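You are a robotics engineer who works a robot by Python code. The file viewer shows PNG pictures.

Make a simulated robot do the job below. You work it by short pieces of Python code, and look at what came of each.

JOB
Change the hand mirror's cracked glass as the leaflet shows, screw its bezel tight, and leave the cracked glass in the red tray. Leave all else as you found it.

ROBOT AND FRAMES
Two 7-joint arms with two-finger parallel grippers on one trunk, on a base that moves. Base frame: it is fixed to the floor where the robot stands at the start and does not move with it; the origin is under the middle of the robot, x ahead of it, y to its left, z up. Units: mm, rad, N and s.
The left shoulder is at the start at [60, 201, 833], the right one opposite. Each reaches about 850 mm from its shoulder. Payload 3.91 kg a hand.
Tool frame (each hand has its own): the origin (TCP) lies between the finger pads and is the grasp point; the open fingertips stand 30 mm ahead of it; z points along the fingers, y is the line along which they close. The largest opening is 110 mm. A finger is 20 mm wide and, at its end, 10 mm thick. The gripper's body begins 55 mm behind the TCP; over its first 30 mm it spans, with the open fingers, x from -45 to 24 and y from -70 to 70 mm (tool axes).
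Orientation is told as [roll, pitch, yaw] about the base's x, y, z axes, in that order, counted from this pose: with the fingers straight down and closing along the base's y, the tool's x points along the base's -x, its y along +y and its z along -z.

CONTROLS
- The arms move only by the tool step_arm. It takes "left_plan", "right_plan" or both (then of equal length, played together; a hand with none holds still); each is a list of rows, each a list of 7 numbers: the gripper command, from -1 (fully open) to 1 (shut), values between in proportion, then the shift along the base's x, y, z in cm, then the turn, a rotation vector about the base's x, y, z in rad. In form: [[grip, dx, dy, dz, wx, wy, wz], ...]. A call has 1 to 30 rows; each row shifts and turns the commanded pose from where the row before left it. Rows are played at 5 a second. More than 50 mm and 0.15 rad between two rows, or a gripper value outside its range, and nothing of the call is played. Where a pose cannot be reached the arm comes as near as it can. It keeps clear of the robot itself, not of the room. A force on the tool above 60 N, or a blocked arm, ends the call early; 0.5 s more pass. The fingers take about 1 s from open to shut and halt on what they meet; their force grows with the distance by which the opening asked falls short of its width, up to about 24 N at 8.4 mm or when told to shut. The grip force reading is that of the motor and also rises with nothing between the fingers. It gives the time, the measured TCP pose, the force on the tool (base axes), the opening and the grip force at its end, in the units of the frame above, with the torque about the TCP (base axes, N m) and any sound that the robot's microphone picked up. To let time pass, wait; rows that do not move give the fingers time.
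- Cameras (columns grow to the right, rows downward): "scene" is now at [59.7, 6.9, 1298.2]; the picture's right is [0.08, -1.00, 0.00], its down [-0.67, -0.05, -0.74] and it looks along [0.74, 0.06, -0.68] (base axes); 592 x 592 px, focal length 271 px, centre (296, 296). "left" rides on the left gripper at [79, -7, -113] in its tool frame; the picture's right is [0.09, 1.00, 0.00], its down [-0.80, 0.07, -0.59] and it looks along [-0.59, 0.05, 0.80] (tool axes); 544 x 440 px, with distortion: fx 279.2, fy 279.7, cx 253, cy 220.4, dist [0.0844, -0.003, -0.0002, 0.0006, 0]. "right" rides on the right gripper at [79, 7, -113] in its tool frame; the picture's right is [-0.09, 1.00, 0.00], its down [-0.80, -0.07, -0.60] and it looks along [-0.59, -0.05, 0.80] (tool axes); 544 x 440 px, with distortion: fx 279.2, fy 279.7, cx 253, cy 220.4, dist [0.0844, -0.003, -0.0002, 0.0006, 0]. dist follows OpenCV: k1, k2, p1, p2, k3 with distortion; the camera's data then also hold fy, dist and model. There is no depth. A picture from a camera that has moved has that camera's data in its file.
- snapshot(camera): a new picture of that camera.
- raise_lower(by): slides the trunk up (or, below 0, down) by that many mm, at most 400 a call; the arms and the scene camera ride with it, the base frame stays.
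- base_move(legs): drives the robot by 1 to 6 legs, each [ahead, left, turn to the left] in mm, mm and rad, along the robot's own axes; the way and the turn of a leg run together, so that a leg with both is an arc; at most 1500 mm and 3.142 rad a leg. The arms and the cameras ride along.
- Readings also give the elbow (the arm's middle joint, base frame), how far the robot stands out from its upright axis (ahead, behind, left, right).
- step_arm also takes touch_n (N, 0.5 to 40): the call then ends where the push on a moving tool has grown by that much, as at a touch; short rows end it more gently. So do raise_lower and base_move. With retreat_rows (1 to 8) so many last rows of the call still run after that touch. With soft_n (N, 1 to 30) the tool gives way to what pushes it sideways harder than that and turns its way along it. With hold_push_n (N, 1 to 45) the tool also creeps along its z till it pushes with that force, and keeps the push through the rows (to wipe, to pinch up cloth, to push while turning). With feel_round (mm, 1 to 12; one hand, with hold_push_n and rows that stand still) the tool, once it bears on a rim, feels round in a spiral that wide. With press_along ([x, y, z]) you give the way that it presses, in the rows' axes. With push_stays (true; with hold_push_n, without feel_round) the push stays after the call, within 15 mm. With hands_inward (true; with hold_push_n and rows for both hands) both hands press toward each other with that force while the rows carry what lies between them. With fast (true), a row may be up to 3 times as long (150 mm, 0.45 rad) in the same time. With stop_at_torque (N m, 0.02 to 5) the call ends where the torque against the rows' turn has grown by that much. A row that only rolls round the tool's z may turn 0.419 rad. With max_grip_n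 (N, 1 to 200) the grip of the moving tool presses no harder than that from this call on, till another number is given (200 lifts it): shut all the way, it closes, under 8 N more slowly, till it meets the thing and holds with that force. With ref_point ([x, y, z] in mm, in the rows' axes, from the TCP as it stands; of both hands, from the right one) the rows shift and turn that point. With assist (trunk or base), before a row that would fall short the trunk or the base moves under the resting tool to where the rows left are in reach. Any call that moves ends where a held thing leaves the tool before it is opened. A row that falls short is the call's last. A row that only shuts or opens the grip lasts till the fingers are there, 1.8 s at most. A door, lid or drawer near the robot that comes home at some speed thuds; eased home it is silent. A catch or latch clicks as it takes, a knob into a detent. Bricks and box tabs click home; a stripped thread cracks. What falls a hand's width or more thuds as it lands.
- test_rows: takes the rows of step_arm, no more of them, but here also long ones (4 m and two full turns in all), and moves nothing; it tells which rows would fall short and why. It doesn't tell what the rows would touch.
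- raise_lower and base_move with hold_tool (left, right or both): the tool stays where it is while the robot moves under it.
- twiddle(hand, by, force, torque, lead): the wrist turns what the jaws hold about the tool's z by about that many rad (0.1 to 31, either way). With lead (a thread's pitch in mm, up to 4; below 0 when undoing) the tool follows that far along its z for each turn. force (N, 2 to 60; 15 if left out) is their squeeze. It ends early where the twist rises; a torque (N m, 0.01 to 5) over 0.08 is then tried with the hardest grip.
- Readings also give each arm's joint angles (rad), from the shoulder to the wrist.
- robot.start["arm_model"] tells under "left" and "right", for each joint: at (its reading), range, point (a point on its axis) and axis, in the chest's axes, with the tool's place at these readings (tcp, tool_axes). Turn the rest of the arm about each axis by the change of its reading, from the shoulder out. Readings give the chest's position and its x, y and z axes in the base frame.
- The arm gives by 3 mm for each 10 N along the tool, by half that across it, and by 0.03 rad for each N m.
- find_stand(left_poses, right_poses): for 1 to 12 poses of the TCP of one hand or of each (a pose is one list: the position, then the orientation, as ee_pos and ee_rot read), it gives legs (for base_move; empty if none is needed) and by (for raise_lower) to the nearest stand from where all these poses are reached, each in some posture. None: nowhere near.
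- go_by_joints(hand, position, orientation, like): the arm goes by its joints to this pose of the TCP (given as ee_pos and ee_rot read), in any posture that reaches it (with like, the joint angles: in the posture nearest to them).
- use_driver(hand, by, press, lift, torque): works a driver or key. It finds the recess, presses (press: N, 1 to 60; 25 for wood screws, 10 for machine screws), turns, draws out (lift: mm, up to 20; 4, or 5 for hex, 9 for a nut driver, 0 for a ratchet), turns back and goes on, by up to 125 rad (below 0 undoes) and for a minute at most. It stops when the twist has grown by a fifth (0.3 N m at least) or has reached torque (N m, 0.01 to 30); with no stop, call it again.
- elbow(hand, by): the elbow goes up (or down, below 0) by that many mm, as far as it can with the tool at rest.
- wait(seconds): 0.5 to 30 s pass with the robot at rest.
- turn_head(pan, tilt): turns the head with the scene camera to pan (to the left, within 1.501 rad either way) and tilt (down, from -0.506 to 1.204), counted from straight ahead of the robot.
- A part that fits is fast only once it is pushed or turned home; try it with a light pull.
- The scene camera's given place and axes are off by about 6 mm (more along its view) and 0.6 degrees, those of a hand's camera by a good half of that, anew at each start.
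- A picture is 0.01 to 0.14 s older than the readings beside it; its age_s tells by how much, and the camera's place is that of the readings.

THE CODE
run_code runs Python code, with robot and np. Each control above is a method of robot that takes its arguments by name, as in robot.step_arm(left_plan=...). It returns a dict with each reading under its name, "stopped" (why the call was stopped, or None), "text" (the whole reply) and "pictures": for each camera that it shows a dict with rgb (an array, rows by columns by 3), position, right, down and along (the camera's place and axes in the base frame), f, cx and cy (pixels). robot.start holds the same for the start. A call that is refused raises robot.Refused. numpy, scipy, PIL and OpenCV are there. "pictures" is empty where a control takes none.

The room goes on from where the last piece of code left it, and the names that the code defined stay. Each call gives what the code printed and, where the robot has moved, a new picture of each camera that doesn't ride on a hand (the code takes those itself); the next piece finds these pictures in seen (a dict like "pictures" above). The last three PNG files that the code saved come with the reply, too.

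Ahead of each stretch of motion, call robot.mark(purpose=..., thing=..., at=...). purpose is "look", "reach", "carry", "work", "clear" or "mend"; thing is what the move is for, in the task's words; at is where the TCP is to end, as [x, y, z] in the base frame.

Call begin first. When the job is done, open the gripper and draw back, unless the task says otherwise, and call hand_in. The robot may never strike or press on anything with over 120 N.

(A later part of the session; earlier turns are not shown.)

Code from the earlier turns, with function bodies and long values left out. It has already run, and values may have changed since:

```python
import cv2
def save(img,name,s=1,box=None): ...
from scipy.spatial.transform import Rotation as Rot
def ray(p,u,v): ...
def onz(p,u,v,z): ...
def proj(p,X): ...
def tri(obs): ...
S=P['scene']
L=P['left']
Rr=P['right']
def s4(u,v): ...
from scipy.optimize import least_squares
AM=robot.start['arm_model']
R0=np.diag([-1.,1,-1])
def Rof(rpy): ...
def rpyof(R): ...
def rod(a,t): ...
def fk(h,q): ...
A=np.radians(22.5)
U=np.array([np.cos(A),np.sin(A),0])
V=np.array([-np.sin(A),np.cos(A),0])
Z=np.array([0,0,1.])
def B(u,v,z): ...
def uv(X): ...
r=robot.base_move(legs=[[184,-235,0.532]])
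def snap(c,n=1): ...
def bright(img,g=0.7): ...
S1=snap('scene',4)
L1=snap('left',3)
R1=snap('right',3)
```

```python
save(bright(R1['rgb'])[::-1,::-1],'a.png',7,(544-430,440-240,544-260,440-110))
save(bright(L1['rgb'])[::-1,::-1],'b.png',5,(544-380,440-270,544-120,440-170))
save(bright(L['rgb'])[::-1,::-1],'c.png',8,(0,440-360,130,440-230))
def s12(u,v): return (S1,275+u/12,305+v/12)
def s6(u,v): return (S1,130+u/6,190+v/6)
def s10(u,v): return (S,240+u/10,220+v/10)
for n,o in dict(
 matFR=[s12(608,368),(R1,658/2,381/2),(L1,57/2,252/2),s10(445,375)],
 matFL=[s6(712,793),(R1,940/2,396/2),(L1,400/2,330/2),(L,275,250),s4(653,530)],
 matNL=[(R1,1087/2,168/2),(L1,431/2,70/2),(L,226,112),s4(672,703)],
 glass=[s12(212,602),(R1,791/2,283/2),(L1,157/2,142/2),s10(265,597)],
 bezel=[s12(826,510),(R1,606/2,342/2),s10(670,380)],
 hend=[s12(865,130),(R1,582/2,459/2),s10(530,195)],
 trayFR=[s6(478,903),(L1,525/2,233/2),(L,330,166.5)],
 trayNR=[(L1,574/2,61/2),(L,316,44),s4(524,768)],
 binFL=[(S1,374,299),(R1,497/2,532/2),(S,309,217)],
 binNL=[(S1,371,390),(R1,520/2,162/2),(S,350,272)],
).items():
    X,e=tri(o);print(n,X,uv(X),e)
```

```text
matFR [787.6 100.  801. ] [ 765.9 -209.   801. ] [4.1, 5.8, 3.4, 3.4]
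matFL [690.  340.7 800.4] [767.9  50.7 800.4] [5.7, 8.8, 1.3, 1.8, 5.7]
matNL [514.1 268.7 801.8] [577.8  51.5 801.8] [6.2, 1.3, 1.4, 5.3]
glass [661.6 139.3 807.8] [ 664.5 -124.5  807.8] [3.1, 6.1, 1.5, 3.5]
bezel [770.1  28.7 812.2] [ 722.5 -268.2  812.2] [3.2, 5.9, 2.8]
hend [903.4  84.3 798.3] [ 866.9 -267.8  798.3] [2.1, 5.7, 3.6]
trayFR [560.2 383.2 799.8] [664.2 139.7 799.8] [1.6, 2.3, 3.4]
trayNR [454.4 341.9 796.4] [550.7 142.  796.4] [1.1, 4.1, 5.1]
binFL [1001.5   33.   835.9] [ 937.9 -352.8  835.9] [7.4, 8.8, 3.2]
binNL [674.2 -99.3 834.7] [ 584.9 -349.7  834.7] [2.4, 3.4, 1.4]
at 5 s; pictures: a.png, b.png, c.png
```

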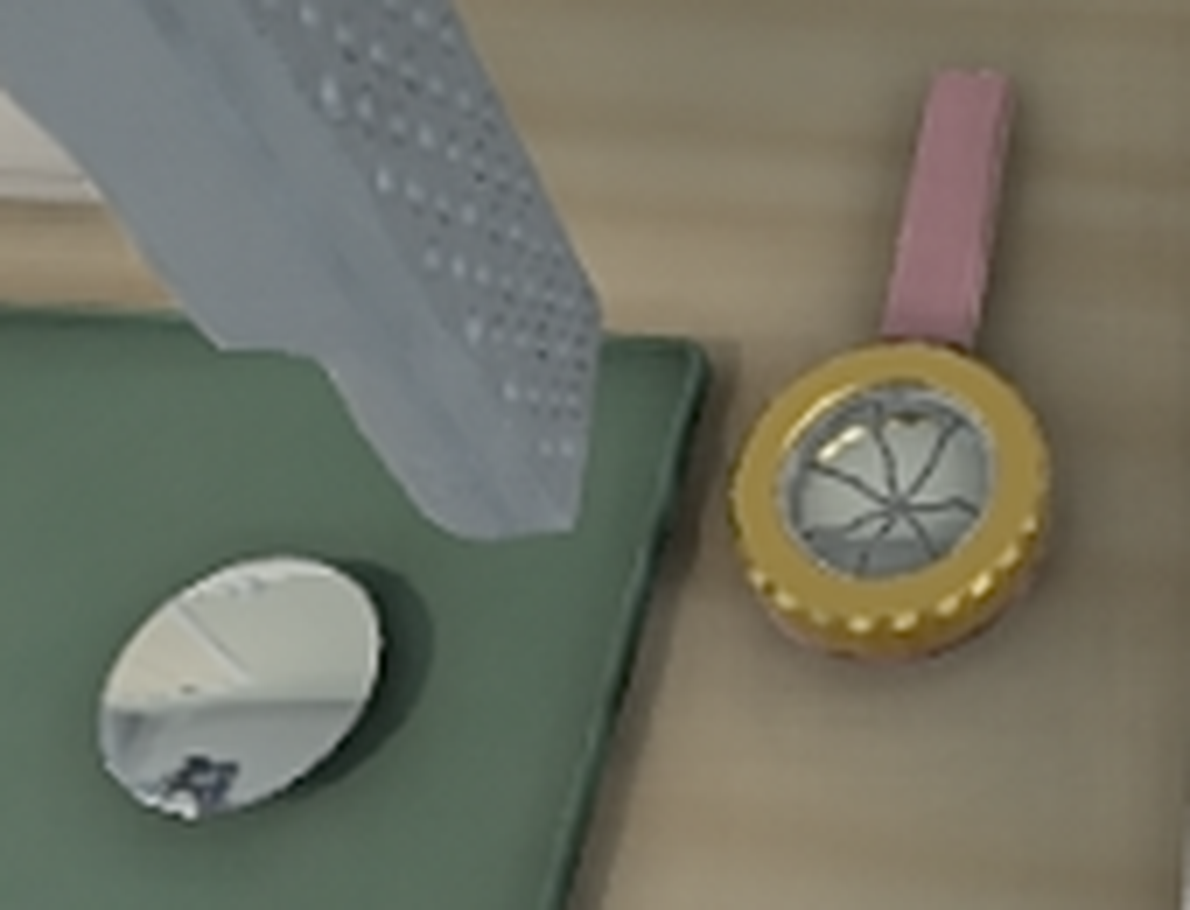

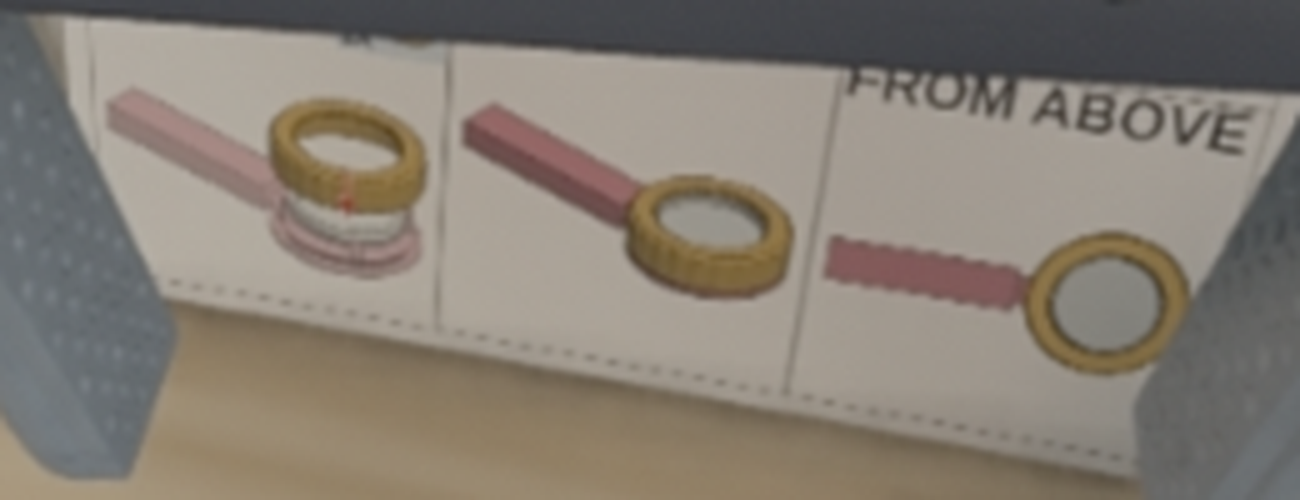

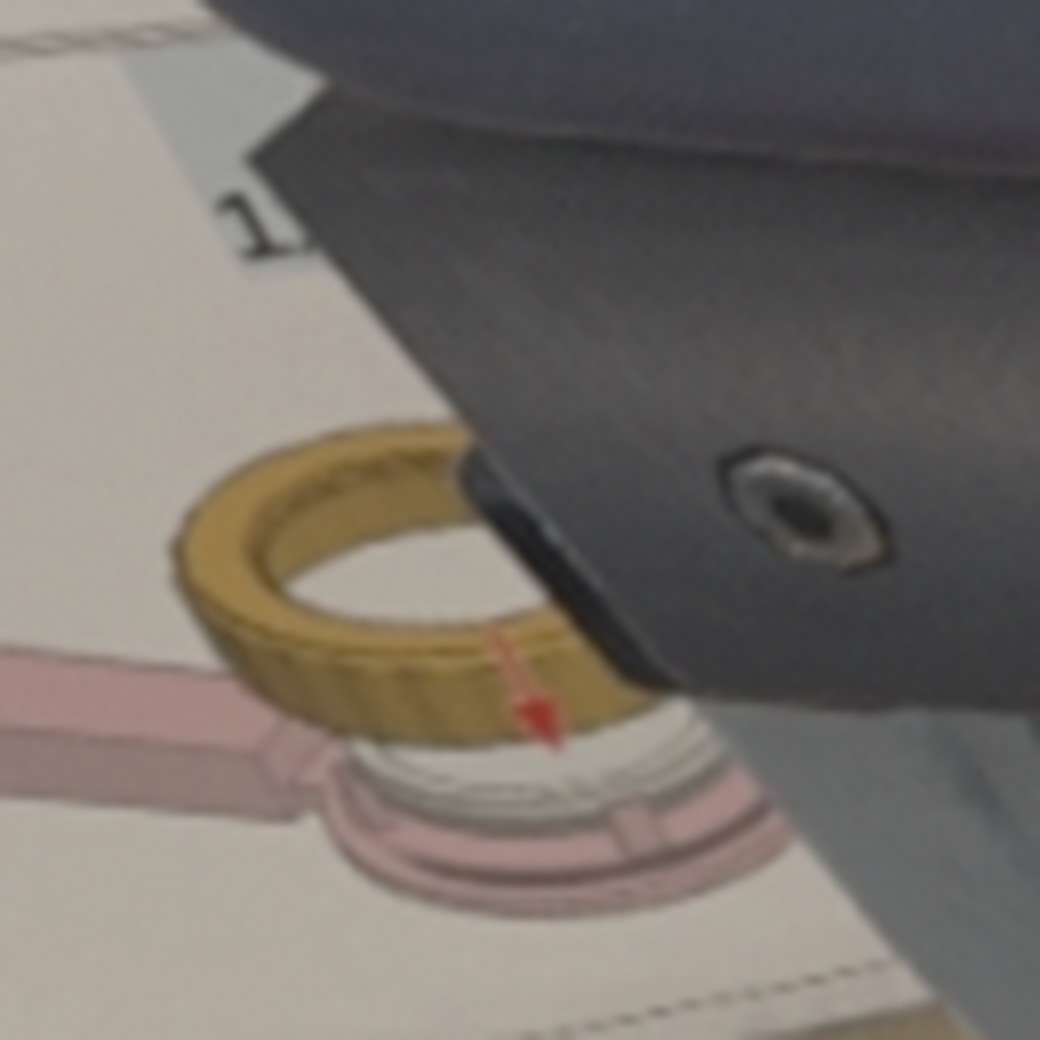

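```python
st=robot.wait.__doc__
ST=r
def chest(r): return np.array(r['chest position']),np.array(r['chest axes']).T
cp,cR=chest(ST)
for h in ['left','right']:
    t,R,pts=fk(h,ST[h+'_joint angles']);print(h,(cR@t+cp).round(1),ST[h+'_ee_pos'],'shoulder',uv(cR@pts[1]+cp))
def box(x,y,z,n=7):
    g=np.stack(np.meshgrid(np.linspace(*x,n),np.linspace(*y,2*n),np.linspace(*z,n)),-1).reshape(-1,3);return g
def cyl(r,z,n=16): return np.array([[r*np.cos(a),r*np.sin(a),zz] for a in np.linspace(0,2*np.pi,n,endpoint=False) for zz in np.linspace(*z,6)])
HAND=np.vstack([box((-45,24),(-66,66),(-100,-55)),cyl(45,(-250,-100)),box((60,98),(-16,30),(-135,-95),4)])
SH=uv(cR@fk('right',ST['right_joint angles'])[2][1]+cp)
def dcyl(P,c,r,z0,z1):
    dr=np.hypot(P[:,0]-c[0],P[:,1]-c[1])-r;dz=np.maximum(z0-P[:,2],P[:,2]-z1)
    return np.where((dr<0)&(dz<0),np.maximum(dr,dz),np.hypot(np.maximum(dr,0),np.maximum(dz,0))).min()
res=[]
for lean in range(20,66,5):
  for az in range(-20,31,5):
    for roll in range(-180,180,15):
        l,a=np.radians([lean,az]);back=np.array([np.sin(l)*np.sin(a),-np.sin(l)*np.cos(a),np.cos(l)])
        ax=np.cross(Z,back);ax/=np.linalg.norm(ax)
        R=rod(ax,l)@rod(Z,np.radians(roll))@R0
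        tip=np.array([848,-268,803]);tcp=tip+30*back
        Pp=HAND@R.T+tcp
        reach=np.linalg.norm(tcp+205*back-SH)
        dl=min(dcyl(Pp,(722,-268),80,884,935),dcyl(Pp,(722,-268),55,935,1090),dcyl(Pp,(722,-268),60,799,884))
        dv=Pp[:,1]+348;dz=Pp[:,2]-837
        db=np.where((dv<0)&(dz<0),np.maximum(dv,dz),np.hypot(np.maximum(dv,0),np.maximum(dz,0))).min()
        if reach<640: res.append((round(min(dl,db+5),1),lean,az,roll,round(dl),round(db),round(reach)))
res.sort(reverse=True)
for x in res[:20]:print(x)
save(bright(S1['rgb']),'a.png',6,(350,180,520,400))
```

```text
left [ 521.7  337.8 1146.6] [521.8, 340.4, 1146.3] shoulder [ 181.6  -47.1 1002.7]
right [ 676.8 -113.2 1160.9] [676.8, -110.1, 1161.0] shoulder [ 240.2 -445.6 1002.6]
(np.float64(15.6), 25, 15, 165, 16, 14, 639)
(np.float64(12.7), 25, 10, 165, 13, 13, 630)
(np.float64(11.8), 20, 15, 165, 12, 22, 637)
(np.float64(11.6), 30, 10, 150, 13, 7, 631)
(np.float64(11.5), 25, 15, -180, 11, 13, 639)
(np.float64(10.2), 30, 5, 150, 10, 6, 621)
(np.float64(10.0), 25, 15, 150, 10, 16, 639)
(np.float64(9.7), 30, 10, -180, 10, 5, 631)
(np.float64(9.6), 30, 10, 165, 16, 5, 631)
(np.float64(9.6), 25, 5, 165, 10, 13, 622)
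(np.float64(9.5), 30, 5, 165, 12, 4, 621)
(np.float64(9.4), 20, 10, 165, 9, 22, 630)
(np.float64(9.2), 20, 15, -180, 9, 22, 637)
(np.float64(8.5), 30, 0, 165, 8, 5, 611)
(np.float64(8.0), 25, 10, 150, 8, 15, 630)
(np.float64(8.0), 25, 10, -180, 8, 14, 630)
(np.float64(7.6), 35, 10, 135, 9, 3, 633)
(np.float64(7.1), 30, 0, 150, 7, 5, 611)
(np.float64(6.9), 30, 10, -60, 7, 7, 631)
(np.float64(6.9), 20, 5, 165, 7, 22, 623)
at 5 s; pictures: a.png
```

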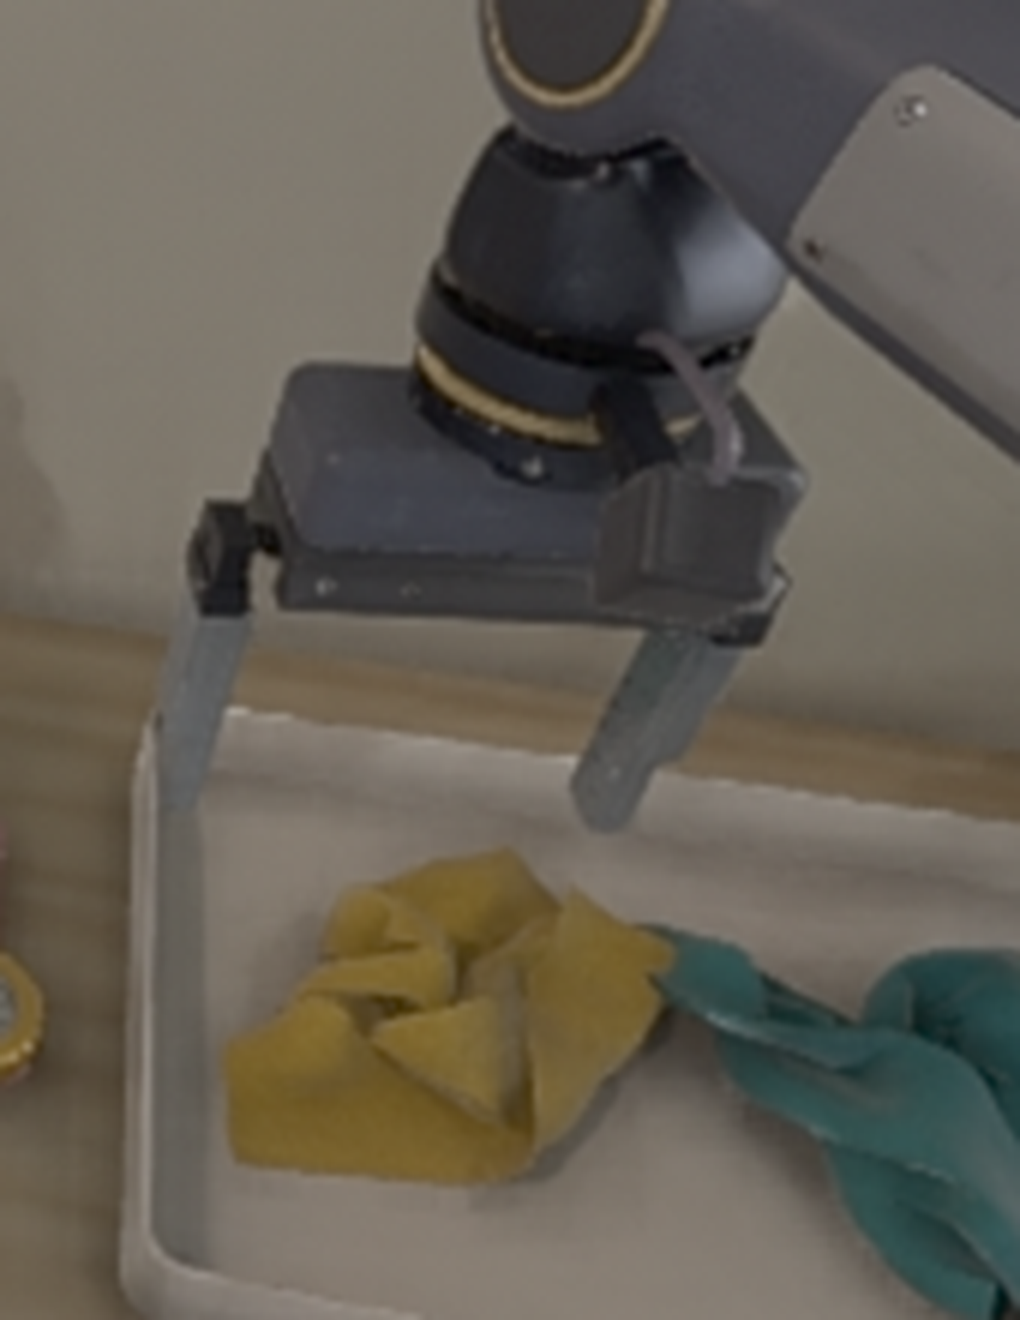

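```python
def Rb(yaw,lean=0):  # yaw in degrees from the bench's axes; lean = fingers pitched forward
    return rod(Z,A+np.radians(yaw))@rod(np.array([0,1.,0]),-np.radians(lean))@R0
def gcmd(gap): return float(np.clip(1-2*gap/110,-1,1))
def pose(h,r=None):
    r=r or ST;return np.array(r[h+'_ee_pos'],float),Rof(r[h+'_ee_rot'])
from scipy.interpolate import PchipInterpolator
from scipy.ndimage import gaussian_filter1d
def path(start,wps,g0,g1=None,n=None,vmax=42,wmax=0.135,smooth=0.06):
    """rows through waypoints [(pos,R)], corners rounded, eased at both ends"""
    if g1 is None:g1=g0
    W=[start]+list(wps);rv=[Rot.from_matrix(W[i+1][1]@W[i][1].T).as_rotvec() for i in range(len(W)-1)]
    c=np.array([max(np.linalg.norm(W[i+1][0]-W[i][0])/vmax,np.linalg.norm(rv[i])/wmax,1e-3) for i in range(len(W)-1)])
    s=np.r_[0,np.cumsum(c)];T=s[-1]
    if n is None:n=int(np.ceil(T+1.6))
    w=np.ones(n)
    if n>=5:w[[0,-1]]=0.4;w[[1,-2]]=0.8
    elif n>=3:w[[0,-1]]=0.6
    ts=np.r_[0,np.cumsum(w)]/w.sum()*T
    d=np.linspace(0,T,401);Pd=np.stack([np.interp(d,s,[x[0][k] for x in W]) for k in range(3)],1)
    if len(W)>2 and smooth:
        E=np.vstack([2*Pd[0]-Pd[:0:-1],Pd,2*Pd[-1]-Pd[-2::-1]]);Pd=gaussian_filter1d(E,400*smooth,axis=0)[400:801]
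    rows=[];pp,pR=W[0]
    for k,t in enumerate(ts[1:]):
        p=np.array([np.interp(t,d,Pd[:,j]) for j in range(3)])
        i=min(np.searchsorted(s,t,'right')-1,len(c)-1);R=Rot.from_rotvec(rv[i]*(t-s[i])/c[i]).as_matrix()@W[i][1]
        g=g0+(g1-g0)*min(1,(k+1)/max(1,0.6*n))
        rows.append([float(g)]+((p-pp)/10).tolist()+Rot.from_matrix(R@pR.T).as_rotvec().tolist());pp,pR=p,R
    return rows
def show(r,hs=('left','right')):
    print('t',r['clock'],'stopped',r['stopped'])
    for h in hs:
        print(' ',h,'uvz',uv(np.array(r[h+'_ee_pos'])),'rot',r[h+'_ee_rot'],'F',r[h+'_force'],'T',r[h+'_torque'],'gap',r[h+'_finger_gap'],r[h+'_finger_force'],'q',r[h+'_joint angles'])
    for l in r['text'].split('\n'):
        if not l.startswith(('left_','right_','clock','trunk','robot x','stands','chest','head')):print('  |',l)
def step(**k):
    global ST
    ST=robot.step_arm(**k);show(ST,[h for h in('left','right') if h+'_plan' in k] if not k.get('_all') else ('left','right'));return ST
HD=-110
hd=np.cos(np.radians(HD))*U+np.sin(np.radians(HD))*V
Wc=B(565,-276,0)
RR=Rb(HD+180,30)
tipR=Wc+115*hd+791*Z
gripR=tipR-30*RR[:,2];preR=gripR-130*RR[:,2]
print(uv(gripR),uv(preR))
hovL=B(712,-268,915)
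pl=path(pose('left'),[(hovL,Rb(0))],-1,gcmd(94),n=14);pr=path(pose('right'),[(preR,RR)],-1,gcmd(46),n=14)
print(robot.test_rows(left_plan=pl,right_plan=pr)['text'])
def longrow(a,b,g): return [g]+((b[0]-a[0])/10).tolist()+Rot.from_matrix(b[1]@a[1].T).as_rotvec().tolist()
Ls=[pose('left'),(hovL,Rb(0)),(B(722,-268,830),Rb(0)),(B(700,-268,900),Rb(0)),(Wc+900*Z,Rb(HD)),(Wc+830*Z,Rb(HD)),(Wc+830*Z,Rb(HD)),(Wc+830*Z,Rb(HD+120)),(Wc+830*Z,Rb(HD+240))]
Rs=[pose('right')]+[(preR,RR)]*5+[(gripR,RR)]*3
print(robot.test_rows(left_plan=[longrow(Ls[i],Ls[i+1],-.5) for i in range(8)],right_plan=[longrow(Rs[i],Rs[i+1],.2) for i in range(8)])['text'])
```

```text
[ 520.5 -398.2  817. ] [ 498.3 -459.2  929.6]
every row is in reach
every row is in reach
at 5 s; pictures: scene
```

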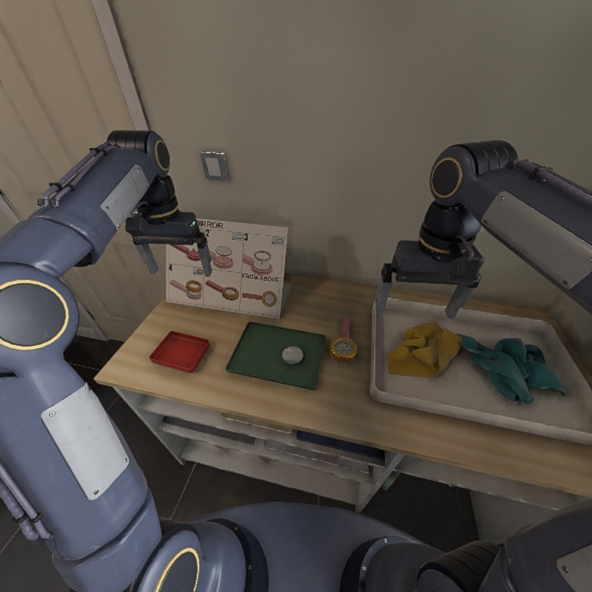

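```python
robot.mark(purpose='reach',thing='bezel of the hand mirror',at=hovL.round(0).tolist())
step(left_plan=pl,right_plan=pr)
S2=snap('scene',4);L2=snap('left',3);R2=snap('right',3);ST2=ST
save(bright(S2['rgb']),'a.png',8,(155,205,300,330))
save(bright(L2['rgb'],.8),'b.png',2);save(bright(R2['rgb'],.8),'c.png',2)
print(ST['right_elbow'],ST['left_elbow'],ST['chest position'])
```

```text
t 8.8 stopped None
  left uvz [ 709.  -269.8  914.8] rot [0.003, -0.002, 0.39] F [0.0, -0.2, 0.3] T [0.01, 0.01, 0.02] gap 93.8 0.0 q [-0.572, 1.121, 0.016, 0.911, -0.318, 1.319, 0.543]
  right uvz [ 496.4 -459.8  929.6] rot [-0.001, -0.526, 1.61] F [0.5, 0.9, 0.7] T [-0.01, 0.0, -0.02] gap 45.8 0.1 q [-0.051, -0.079, -0.476, 2.295, 0.253, 0.754, -1.716]
  | left joints allow a turn about the tool's z of: [3.84, -2.793]
  | right joints allow a turn about the tool's z of: [4.712, -1.222]
[426.0, -434.1, 1318.2] [460.7, 67.2, 1196.4] [238.6, -178.1, 1002.3]
at 9 s; pictures: scene, a.png, b.png, c.png
```

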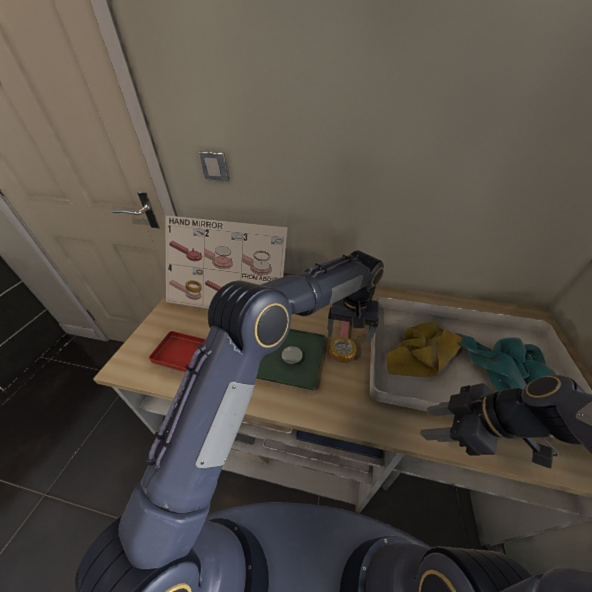

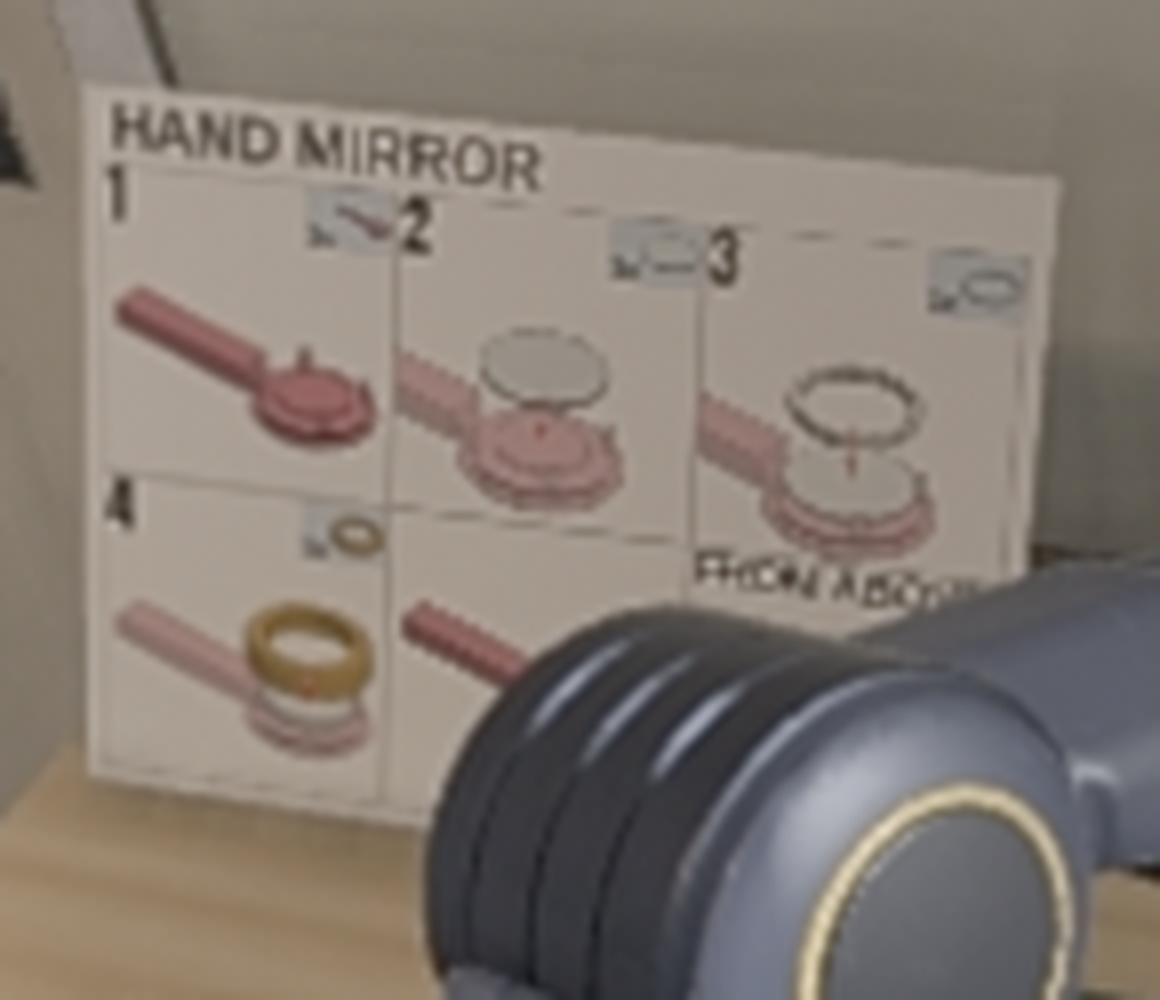

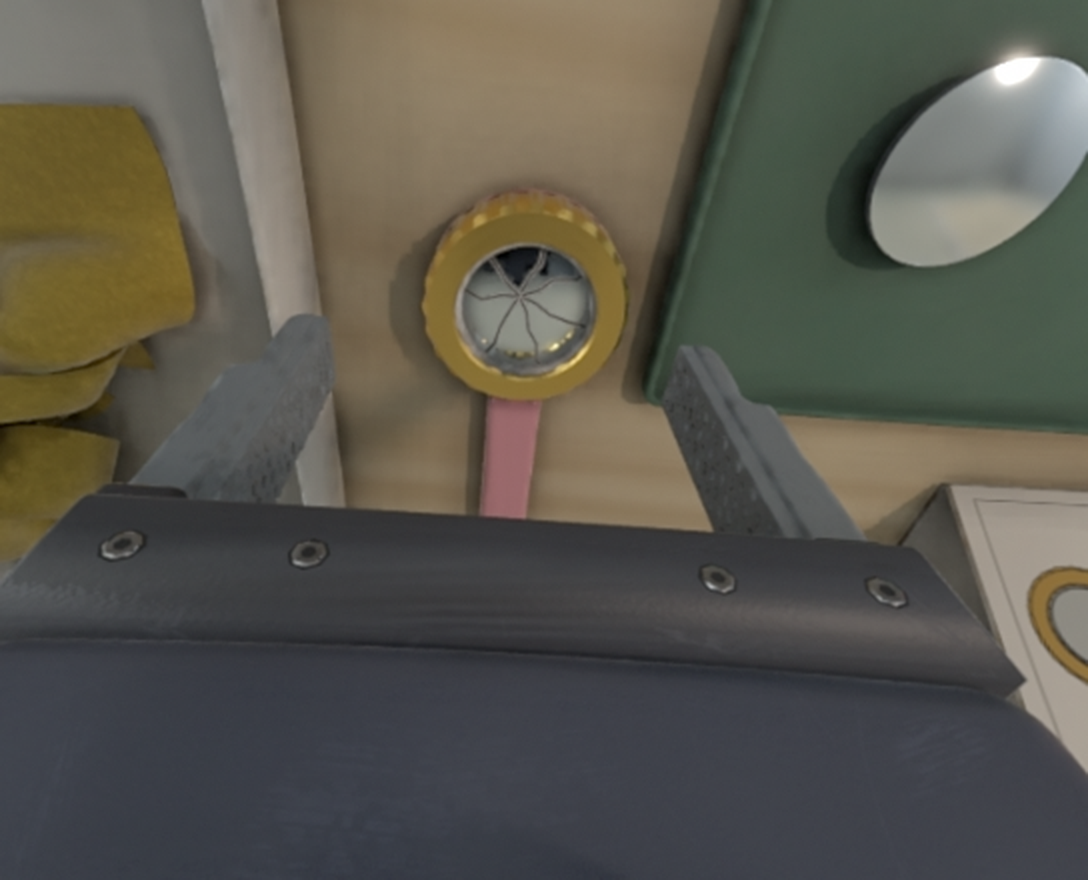

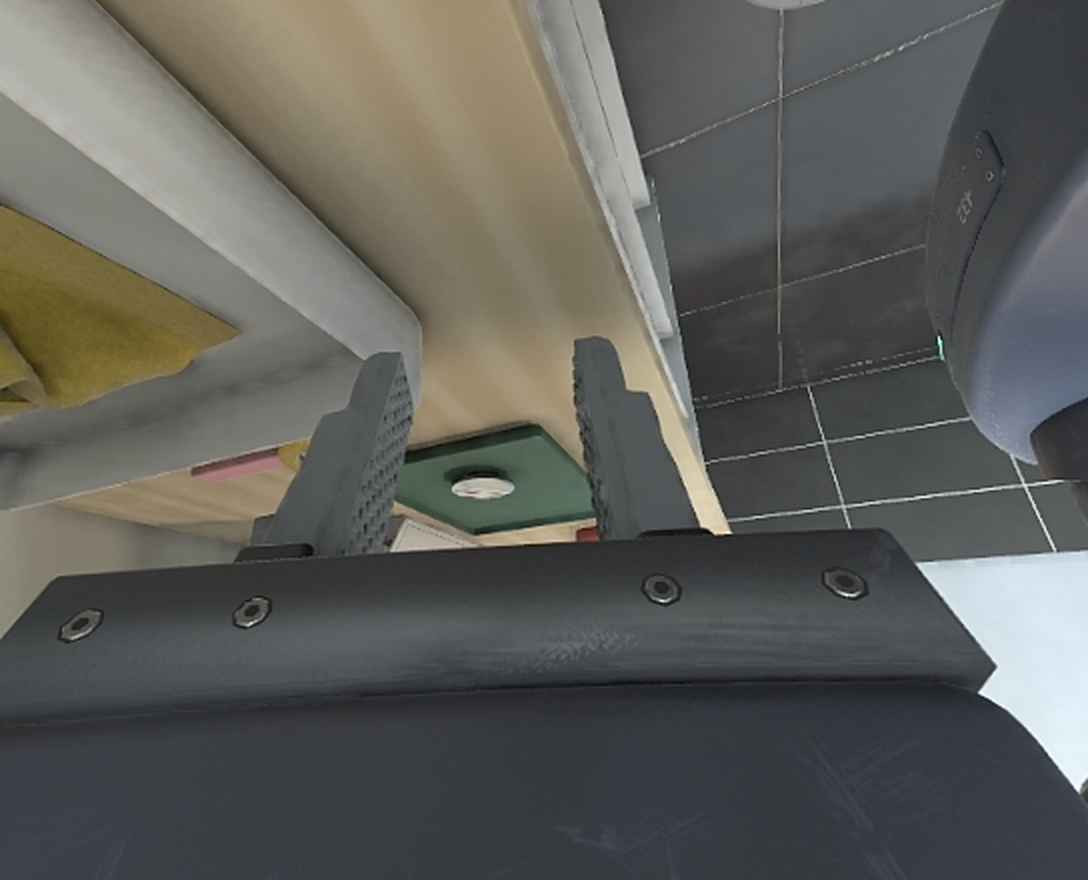

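```python
save(bright(L2['rgb'],.8),'a.png',6,(190,80,360,265))
save(bright(R2['rgb'],.7),'b.png',10,(190,200,310,280))
save(bright(L2['rgb'],.7),'c.png',4,(110,140,410,280))
for n,o in dict(
 matFR=[(L1,57/2,252/2),(L2,647/2,402/2)],
 glass=[(L1,157/2,142/2),(L2,977/2,165/2)],
 glassR=[(R1,791/2,283/2),(R2,482/2,488/2)],
 glassLR=[(L1,157/2,142/2),(L2,977/2,165/2),(R1,791/2,283/2),(R2,482/2,488/2)],
 matNR=[(R1,720/2,154/2),(R2,535/2,424/2),(L,1,181)],
 bez=[(R1,606/2,342/2),(L2,525/2,310/2)],
).items():
    X,e=tri(o);print(n,X,uv(X),e)
```

```text
matFR [779.4 104.2 816.7] [ 759.9 -202.   816.7] [0.4, 0.4]
glass [657.  142.  819.6] [ 661.3 -120.2  819.6] [0.7, 0.7]
glassR [664.5 139.  819.6] [ 667.1 -125.9  819.6] [2.4, 2.4]
glassLR [661.1 140.9 818.6] [ 664.7 -122.8  818.6] [2.8, 4.8, 1.6, 6.0]
matNR [613.4  31.3 805.7] [ 578.7 -205.8  805.7] [1.6, 4.2, 2.7]
bez [775.4  39.6 798.1] [ 731.5 -260.1  798.1] [2.7, 2.7]
at 9 s; pictures: a.png, b.png, c.png
```

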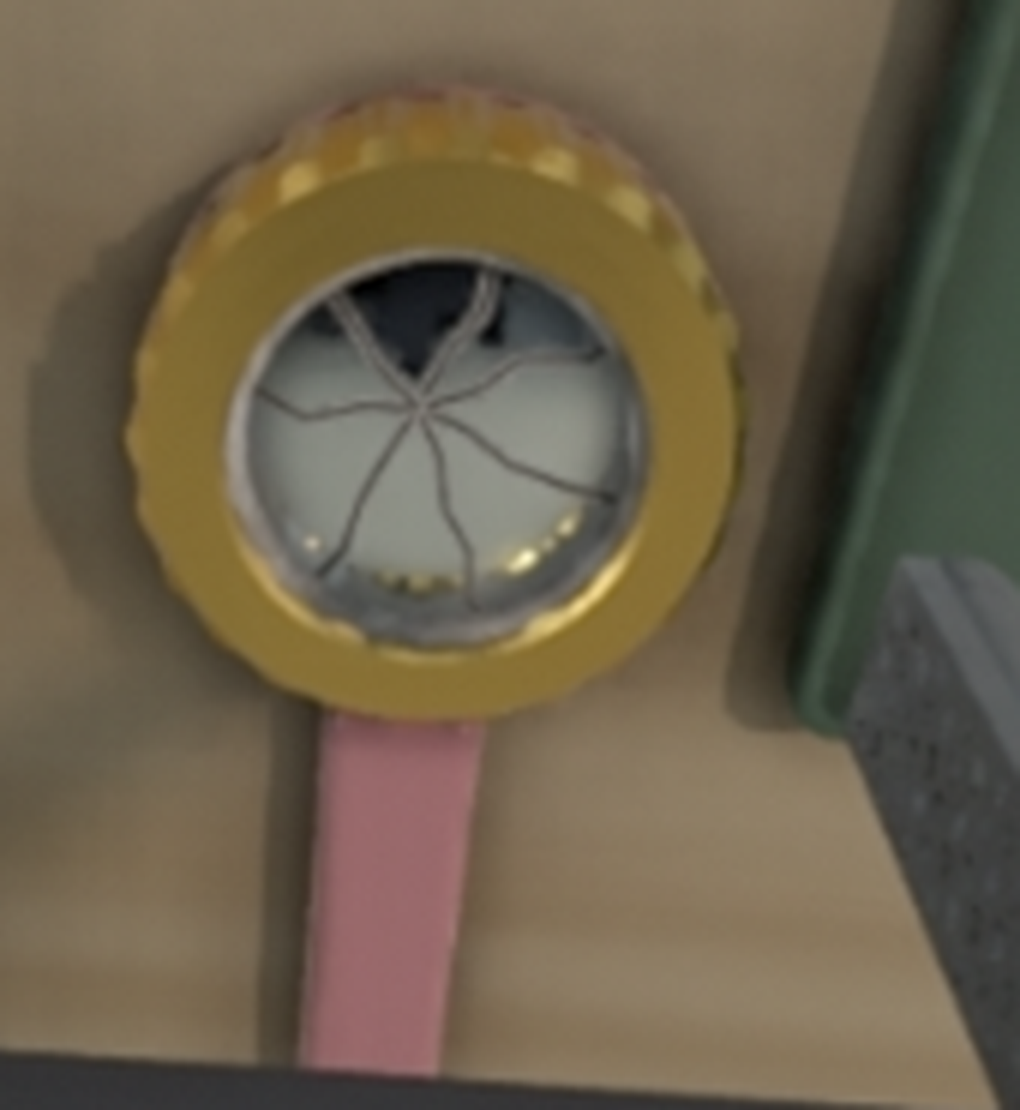

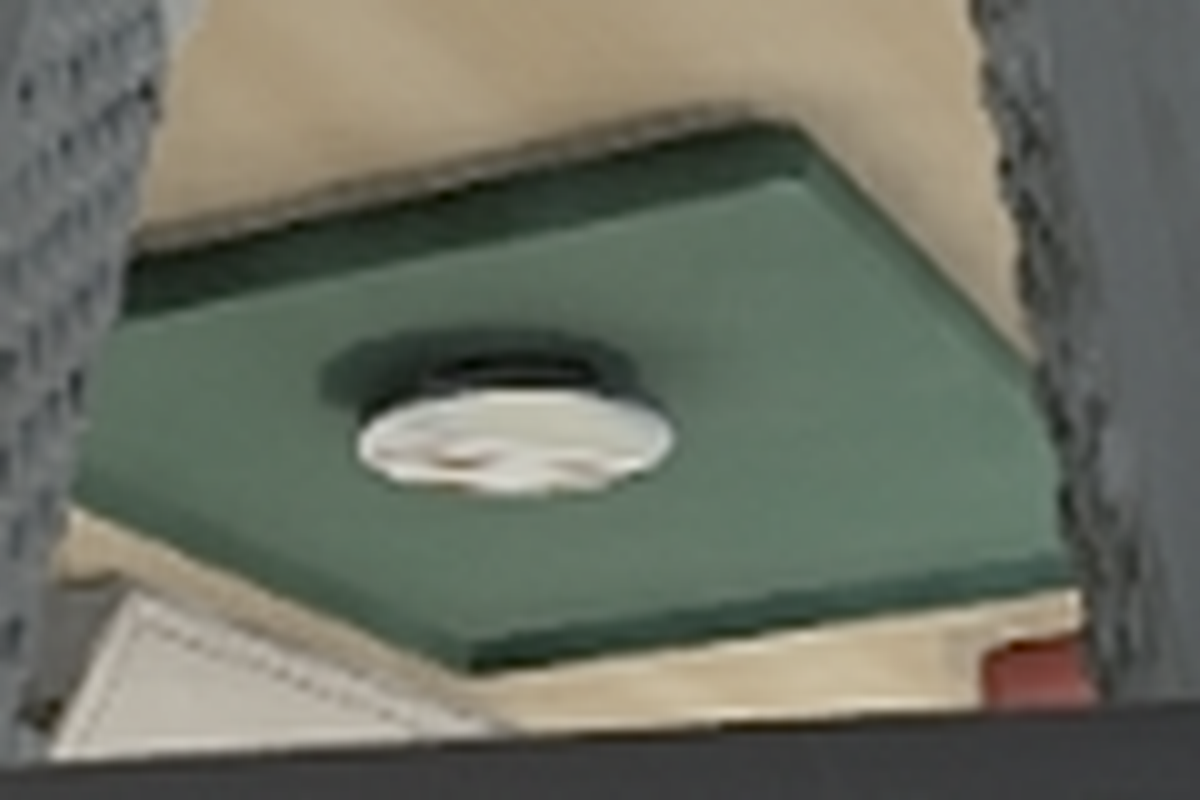

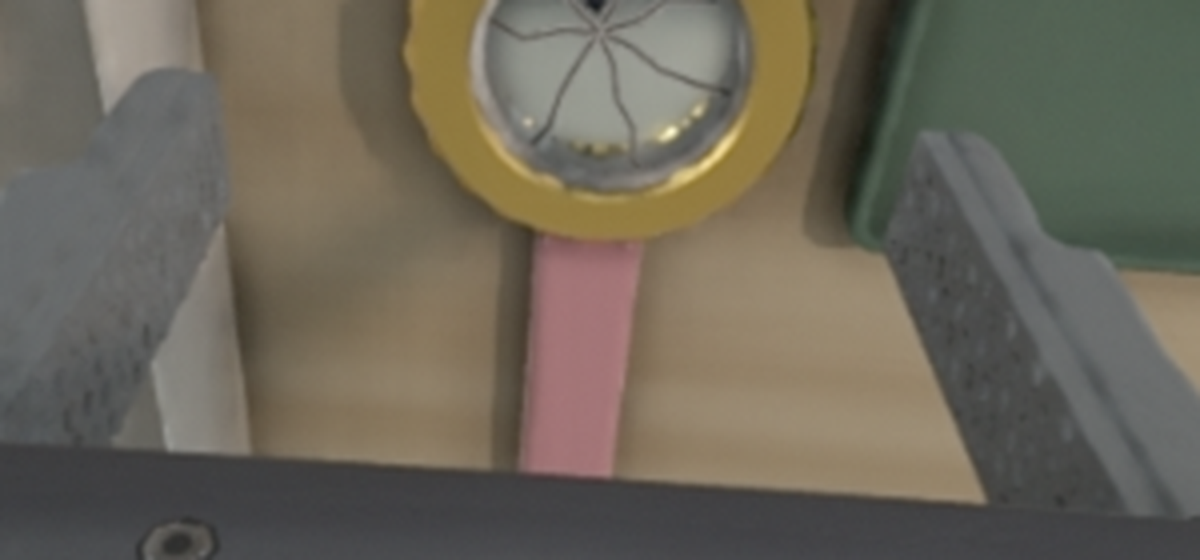

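```python
from scipy.ndimage import map_coordinates,gaussian_filter
def circ(c,r,n=72,a0=0,a1=360):
    a=np.radians(np.linspace(a0,a1,n,endpoint=(a1-a0)<360));return np.array(c)+r*(np.outer(np.cos(a),U)+np.outer(np.sin(a),V))
def edges(p,pts,nrm,feat,sign,w=4,thr=0):
    F=gaussian_filter(feat(np.asarray(p['rgb'],float)),0.6);out=[]
    t=np.arange(-w,w+.01,0.1)
    for q,n in zip(pts,nrm):
        xy=q+np.outer(t,n)
        if xy.min()<1 or xy[:,0].max()>F.shape[1]-1 or xy[:,1].max()>F.shape[0]-1: continue
        v=map_coordinates(F,[xy[:,1]-.5,xy[:,0]-.5],order=1);g=sign*gaussian_filter1d(v,5,order=1,mode='nearest')*10
        i=g.argmax()
        if 3<i<len(t)-4 and g[i]>thr: out.append(xy[i])
    return np.array(out)
def cedges(p,c,r,feat,sign,w=4,thr=0,n=48,a0=0,a1=360):
    q=proj(p,circ(c,r,n,a0,a1));q2=proj(p,circ(c,r,n,a0+.5,a1+.5));tg=q2-q;nr=np.stack([tg[:,1],-tg[:,0]],1);nr/=np.linalg.norm(nr,axis=1)[:,None]
    nr*=np.sign(((q-proj(p,c))*nr).sum(1))[:,None]
    return edges(p,q,nr,feat,sign,w,thr)
def rays(p,px):
    px=np.asarray(px,float).reshape(-1,2)
    if 'dist' in p:
        K=np.array([[p['f'],0,p['cx']],[0,p['fy'],p['cy']],[0,0,1]]);xy=cv2.undistortPoints(px.reshape(-1,1,2),K,np.array(p['dist'])).reshape(-1,2)
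    else: xy=(px-[p['cx'],p['cy']])/p['f']
    return p['along']+np.outer(xy[:,0],p['right'])+np.outer(xy[:,1],p['down'])
def onzs(p,px,z):
    d=rays(p,px);return p['position']+d*((z-p['position'][2])/d[:,2])[:,None]
def fitc(p,px,z,r=None):
    X=onzs(p,px,z)[:,:2];c0=X.mean(0)
    if r is None:
        s=least_squares(lambda x:np.linalg.norm(X-x[:2],axis=1)-x[2],np.r_[c0,30],loss='soft_l1',f_scale=.2);return np.r_[s.x[:2],z],s.x[2],np.median(abs(s.fun))
    s=least_squares(lambda x:np.linalg.norm(X-x,axis=1)-r,c0,loss='soft_l1',f_scale=.2);return np.r_[s.x,z],r,np.median(abs(s.fun))
lum=lambda I:I.mean(2)
red=lambda I:np.minimum(I[...,0],130)
yel=lambda I:100*(I[...,0]-I[...,2])/(I[...,0]+I[...,2]+10)
def track(p,uv0,z,r,feat,sign,w=5,**k):
    c=onz(p,*uv0,z)
    for ww in (w,3,2):
        e=cedges(p,c,r,feat,sign,ww,**k);c,r,m=fitc(p,e,z)
    return e,c,r,m
VIEWS=dict(S=('scene',S),S1=('scene',S1),L=('left',L),L1=('left',L1),L2=('left',L2),R=('right',Rr),R1=('right',R1),R2=('right',R2))
CO={'glass':{},'bez':{}}
for k,q in dict(S=(266.5,279.7),S1=(292.7,355.2),L1=(78.5,71),L2=(488,82.5),R1=(395.5,141.5),R2=(241.5,244)).items():
    e,c,r_,m=track(VIEWS[k][1],q,815,29,red,-1,thr=3);CO['glass'][k]=e;print('glass',k,uv(c),round(r_,2),round(m,2),len(e))
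for k,q in dict(S1=(343.8,347.3),L2=(263,155.5),R1=(303,171.5)).items():
    e,c,r_,m=track(VIEWS[k][1],q,820,25,yel,1,thr=2,a0=60,a1=300);CO['bez'][k]=e;print('bez',k,uv(c),round(r_,2),round(m,2),len(e))
for h,p in (('left',L2),('right',R2)):
    t,R=pose(h,ST2);g=ST2[h+'_finger_gap']/2
    print(h,proj(p,[t+R@np.array([x,y,30]) for y in(-g,g) for x in(10,-10)]).round(1).tolist())
save(bright(R2['rgb'],.7),'b.png',7,(150,150,340,285))
```

```text
glass S [ 650.9 -123.1  815. ] 30.09 0.32 48
glass S1 [ 657.9 -127.9  815. ] 29.91 0.31 48
glass L1 [ 665.6 -122.2  815. ] 30.37 0.14 48
glass L2 [ 663.8 -115.7  815. ] 30.68 0.08 39
glass R1 [ 668.7 -121.9  815. ] 30.4 0.15 48
glass R2 [ 675.8 -111.3  815. ] 30.84 0.61 48
bez S1 [ 714.8 -268.7  820. ] 26.5 0.26 48
bez L2 [ 721.2 -260.8  820. ] 27.75 0.1 48
bez R1 [ 725.9 -265.   820. ] 27.78 0.39 48
left [[168.7, 160.2], [172.0, 192.0], [337.7, 173.8], [328.7, 203.7]]
right [[211.7, 167.6], [217.6, 198.0], [293.7, 161.0], [293.6, 192.3]]
at 9 s; pictures: b.png
```

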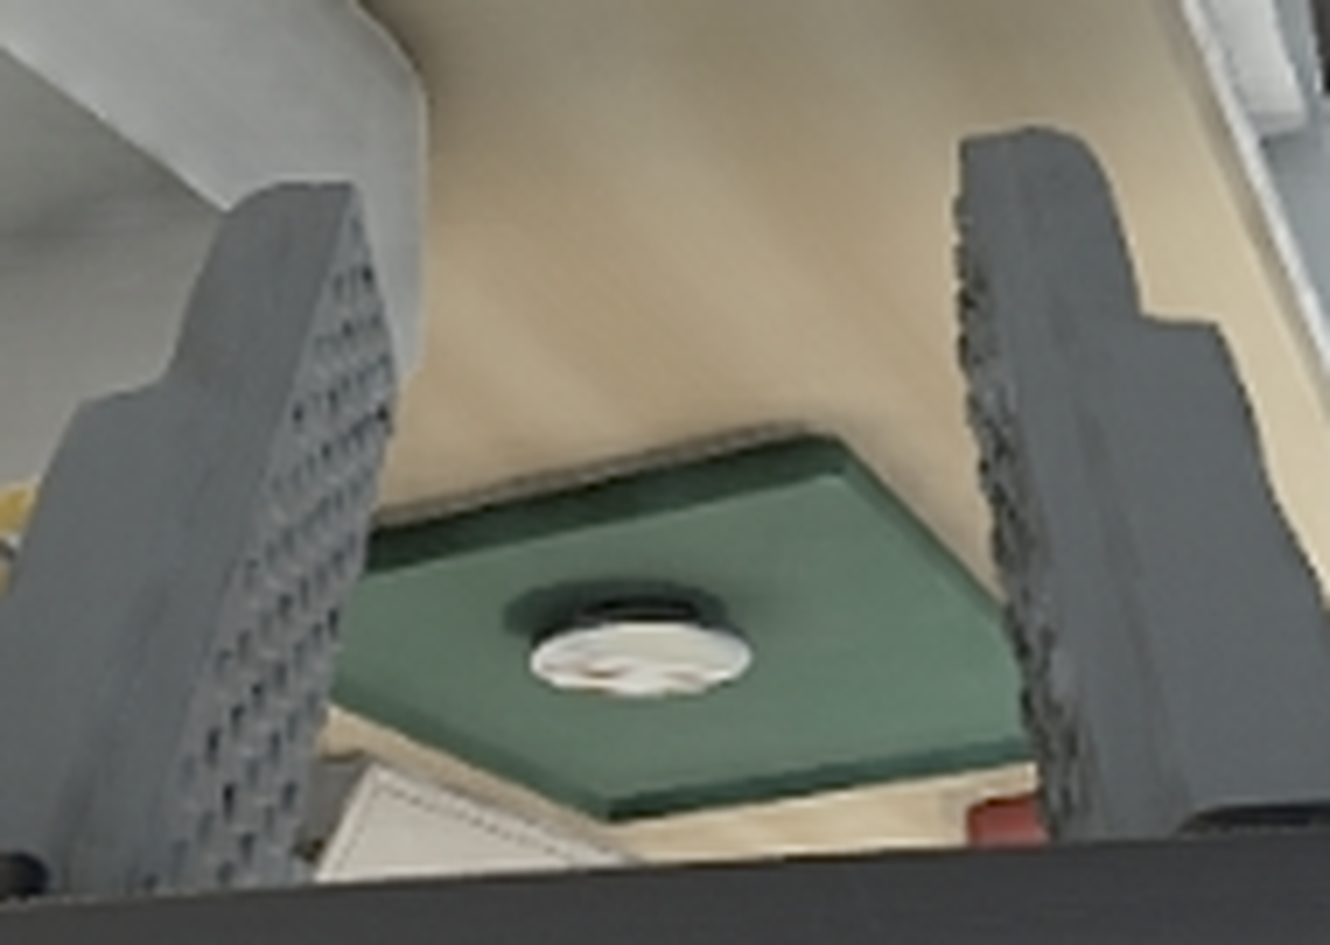

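```python
PTS=dict(
 matFR={'S1':s12(608,368)[1:],'R1':(329,190.5),'L1':(28.5,126),'S':s10(445,375)[1:],'L2':(323,201.5)},
 matFL={'S1':s6(712,793)[1:],'R1':(470,198),'L1':(200,165),'L':(275,250),'S':s4(653,530)[1:],'R2':(236.5,267.5)},
 matNL={'R1':(543.5,84),'L1':(215.5,35),'L':(226,112),'S':s4(672,703)[1:]},
 matNR={'R1':(360.5,78),'R2':(270.5,217),'L':(1,182),'S':s10(632,742)[1:]},
 hend={'S1':s12(865,130)[1:],'R1':(291,229.5),'S':s10(530,195)[1:]},
 crack={'S1':s12(826,538)[1:],'R1':(430-897/7,240-503/7),'L2':(190+421/6,80+406/6)},
 trayFR={'S1':s6(478,903)[1:],'L1':(262.5,116.5),'L':(330,166.5)},
 trayFL={'S1':s6(245,848)[1:],'L1':(344.5,140),'L':(486,131)},
 leafBR={'S1':s6(898,773)[1:],'S':s4(770,484)[1:],'L2':(473.5,242.3)},
)
FING=[('L2',pose('left',ST2),93.8,[(10,-1,163.3,159.5),(-10,-1,167.2,191.3),(10,1,340.2,173.2),(-10,1,331.5,201)]),
      ('R2',pose('right',ST2),45.8,[(10,-1,200.4,176.3),(-10,-1,207,206.4),(10,1,287.3,170.3)]),
      ('L',pose('left',robot.start),110,[(10,-1,149,157.5),(10,1,354.5,174.5)]),
      ('R',pose('right',robot.start),110,[(10,-1,142.5,180.5),(10,1,430-574/7,240-527/7)])]
for k,q in dict(L2=(263,155.5),R1=(303,171.5)).items():
    p=VIEWS[k][1];e,c,r_,m=track(p,q,820,27.5,yel,1,thr=2,a0=100,a1=260,n=24)
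    e2=cedges(p,c,r_,lum,-1,2,1,12,-60,60) if k=='L2' else np.zeros((0,2))
    CO['bez'][k]=np.vstack([e,e2])
CO['bez'].pop('S1',None)
def adj(p,x):
    M=np.stack([p['right'],p['down'],p['along']],1);u_,_,vt=np.linalg.svd(M);M=u_@vt
    q=dict(p);q['position']=p['position']+M@x[:3];M2=M@Rot.from_rotvec(x[3:6]).as_matrix()
    q['right'],q['down'],q['along']=M2.T;return q
CAL={c:np.zeros(6) for c in('scene','left','right')}
PRI=[]
def BA(verbose=True):
    global CAL,SOL,VP
    cams=list(CAL);vk=list(VIEWS);pk=list(PTS);ck=list(CO)
    x0=[CAL[c] for c in cams]+[np.zeros(6*len(vk))]+[tri([(VIEWS[k][1],*q) for k,q in PTS[n].items()])[0] for n in pk]
    for n in ck:
        k=list(CO[n])[-1 if n!='glass' else 3];c,r_,_=fitc(adj(VIEWS[k][1],CAL[VIEWS[k][0]]),CO[n][k],818);x0.append(np.r_[c,r_])
    x0.append([1.5,0]);x0=np.concatenate(x0)
    def un(x):
        cal={c:x[6*i:6*i+6] for i,c in enumerate(cams)};o=18
        dv={k:x[o+6*i:o+6*i+6] for i,k in enumerate(vk)};o+=6*len(vk)
        sol={n:x[o+3*i:o+3*i+3] for i,n in enumerate(pk)};o+=3*len(pk)
        sol.update({n:x[o+4*i:o+4*i+4] for i,n in enumerate(ck)});sol['fing']=x[-2:]
        return cal,dv,sol
    def f(x):
        cal,dv,sol=un(x);out=[]
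        for c in cams:
            s=1 if c=='scene' else .6;out+=[cal[c][:3]/(np.array([5,5,8])*s),cal[c][3:]/(.009*s)]
        vp={k:adj(VIEWS[k][1],cal[VIEWS[k][0]]+dv[k]) for k in vk}
        for k in vk: s=2 if k in('S','L','R') else 1;out+=[dv[k][:3]/(.6*s),dv[k][3:]/(.0012*s)]
        for n in pk:
            for k,q in PTS[n].items(): out.append((proj(vp[k],sol[n])[0]-q)/(0.4 if n.startswith('crack') else 1.0))
        for n in ck:
            for k,e in CO[n].items():
                c=sol[n];X=onzs(vp[k],e,c[2]);d=X-c[:3];Y=c[:3]+d/np.linalg.norm(d,axis=1)[:,None]*c[3]
                out.append(np.linalg.norm(proj(vp[k],Y)-e,axis=1)*np.sign(np.linalg.norm(d,axis=1)-c[3])/1.2)
        for k,(t,R),g,ob in FING:
            for xx,sy,u_,v_ in ob: out.append((proj(adj(VIEWS[k][1],cal[VIEWS[k][0]]),t+R@np.array([xx,sy*(g/2+sol['fing'][0]),30+sol['fing'][1]]))[0]-[u_,v_])/1.0)
        out.append([sol['fing'][1]/1.0])
        for fn in PRI: out.append(np.atleast_1d(fn(sol)))
        return np.concatenate(out)
    s=least_squares(f,x0,loss='soft_l1',f_scale=1.5,x_scale='jac',max_nfev=40)
    CAL,dv,SOL=un(s.x);sd=un(np.sqrt(np.diag(np.linalg.inv(s.jac.T@s.jac))))
    VP={k:adj(VIEWS[k][1],CAL[VIEWS[k][0]]+dv[k]) for k in vk}
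    if verbose:
        print('cost',round(s.cost,1),len(s.fun))
        for c in cams:print(c,CAL[c][:3].round(1),np.degrees(CAL[c][3:]).round(2),'sd',sd[0][c][:3].round(1))
        for n in pk+ck:print(n,uv(SOL[n][:3]),SOL[n][3:].round(2),'sd',sd[2][n].round(1))
        print('fing',SOL['fing'].round(2),{k:dv[k][:3].round(1).tolist() for k in vk})
BA()
```

```text
cost 32.8 490
scene [-3.4 -3.9 -3.6] [ 0.38 -0.27  0.14] sd [4.2 4.4 3.6]
left [ 0.8 -0.1  2.2] [-0.12 -0.03  0.15] sd [0.5 0.8 1.5]
right [ 4.2 -5.2  0.8] [-0.3   0.22 -0.06] sd [0.5 0.9 1.7]
matFR [ 762.4 -201.7  812.9] [] sd [1.3 1.1 2.2]
matFL [762.8  53.7 812.2] [] sd [1.7 1.5 2.5]
matNL [577.5  53.9 809.4] [] sd [1.2 1.1 2.2]
matNR [ 576.3 -199.5  810.6] [] sd [1.2 1.4 1.9]
hend [ 859.  -260.4  813.2] [] sd [5.1 3.1 6.2]
crack [ 715.1 -263.   818.4] [] sd [1.7 1.3 4.3]
trayFR [656.7 138.4 822.7] [] sd [2.4 2.1 5.7]
trayFL [660.1 268.8 832.5] [] sd [2.  4.4 6.2]
leafBR [804.6 -40.1 805.3] [] sd [1.7 3.4 3.1]
glass [ 665.1 -118.2  817. ] [30.14] sd [0.8 0.9 1.5 0.1]
bez [ 719.8 -261.   825.3] [26.93] sd [2.  1.4 4.8 0.6]
fing [1.25 0.05] {'S': [-0.2, 0.1, -0.0], 'S1': [0.0, -0.1, -0.0], 'L': [-0.2, 0.6, -0.7], 'L1': [0.2, -0.2, 0.1], 'L2': [-0.4, -0.2, 0.2], 'R': [0.0, -0.0, -0.0], 'R1': [0.1, 0.0, 0.1], 'R2': [0.0, 0.3, -0.0]}
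at 9 s; pictures: none, as the robot has not moved
```

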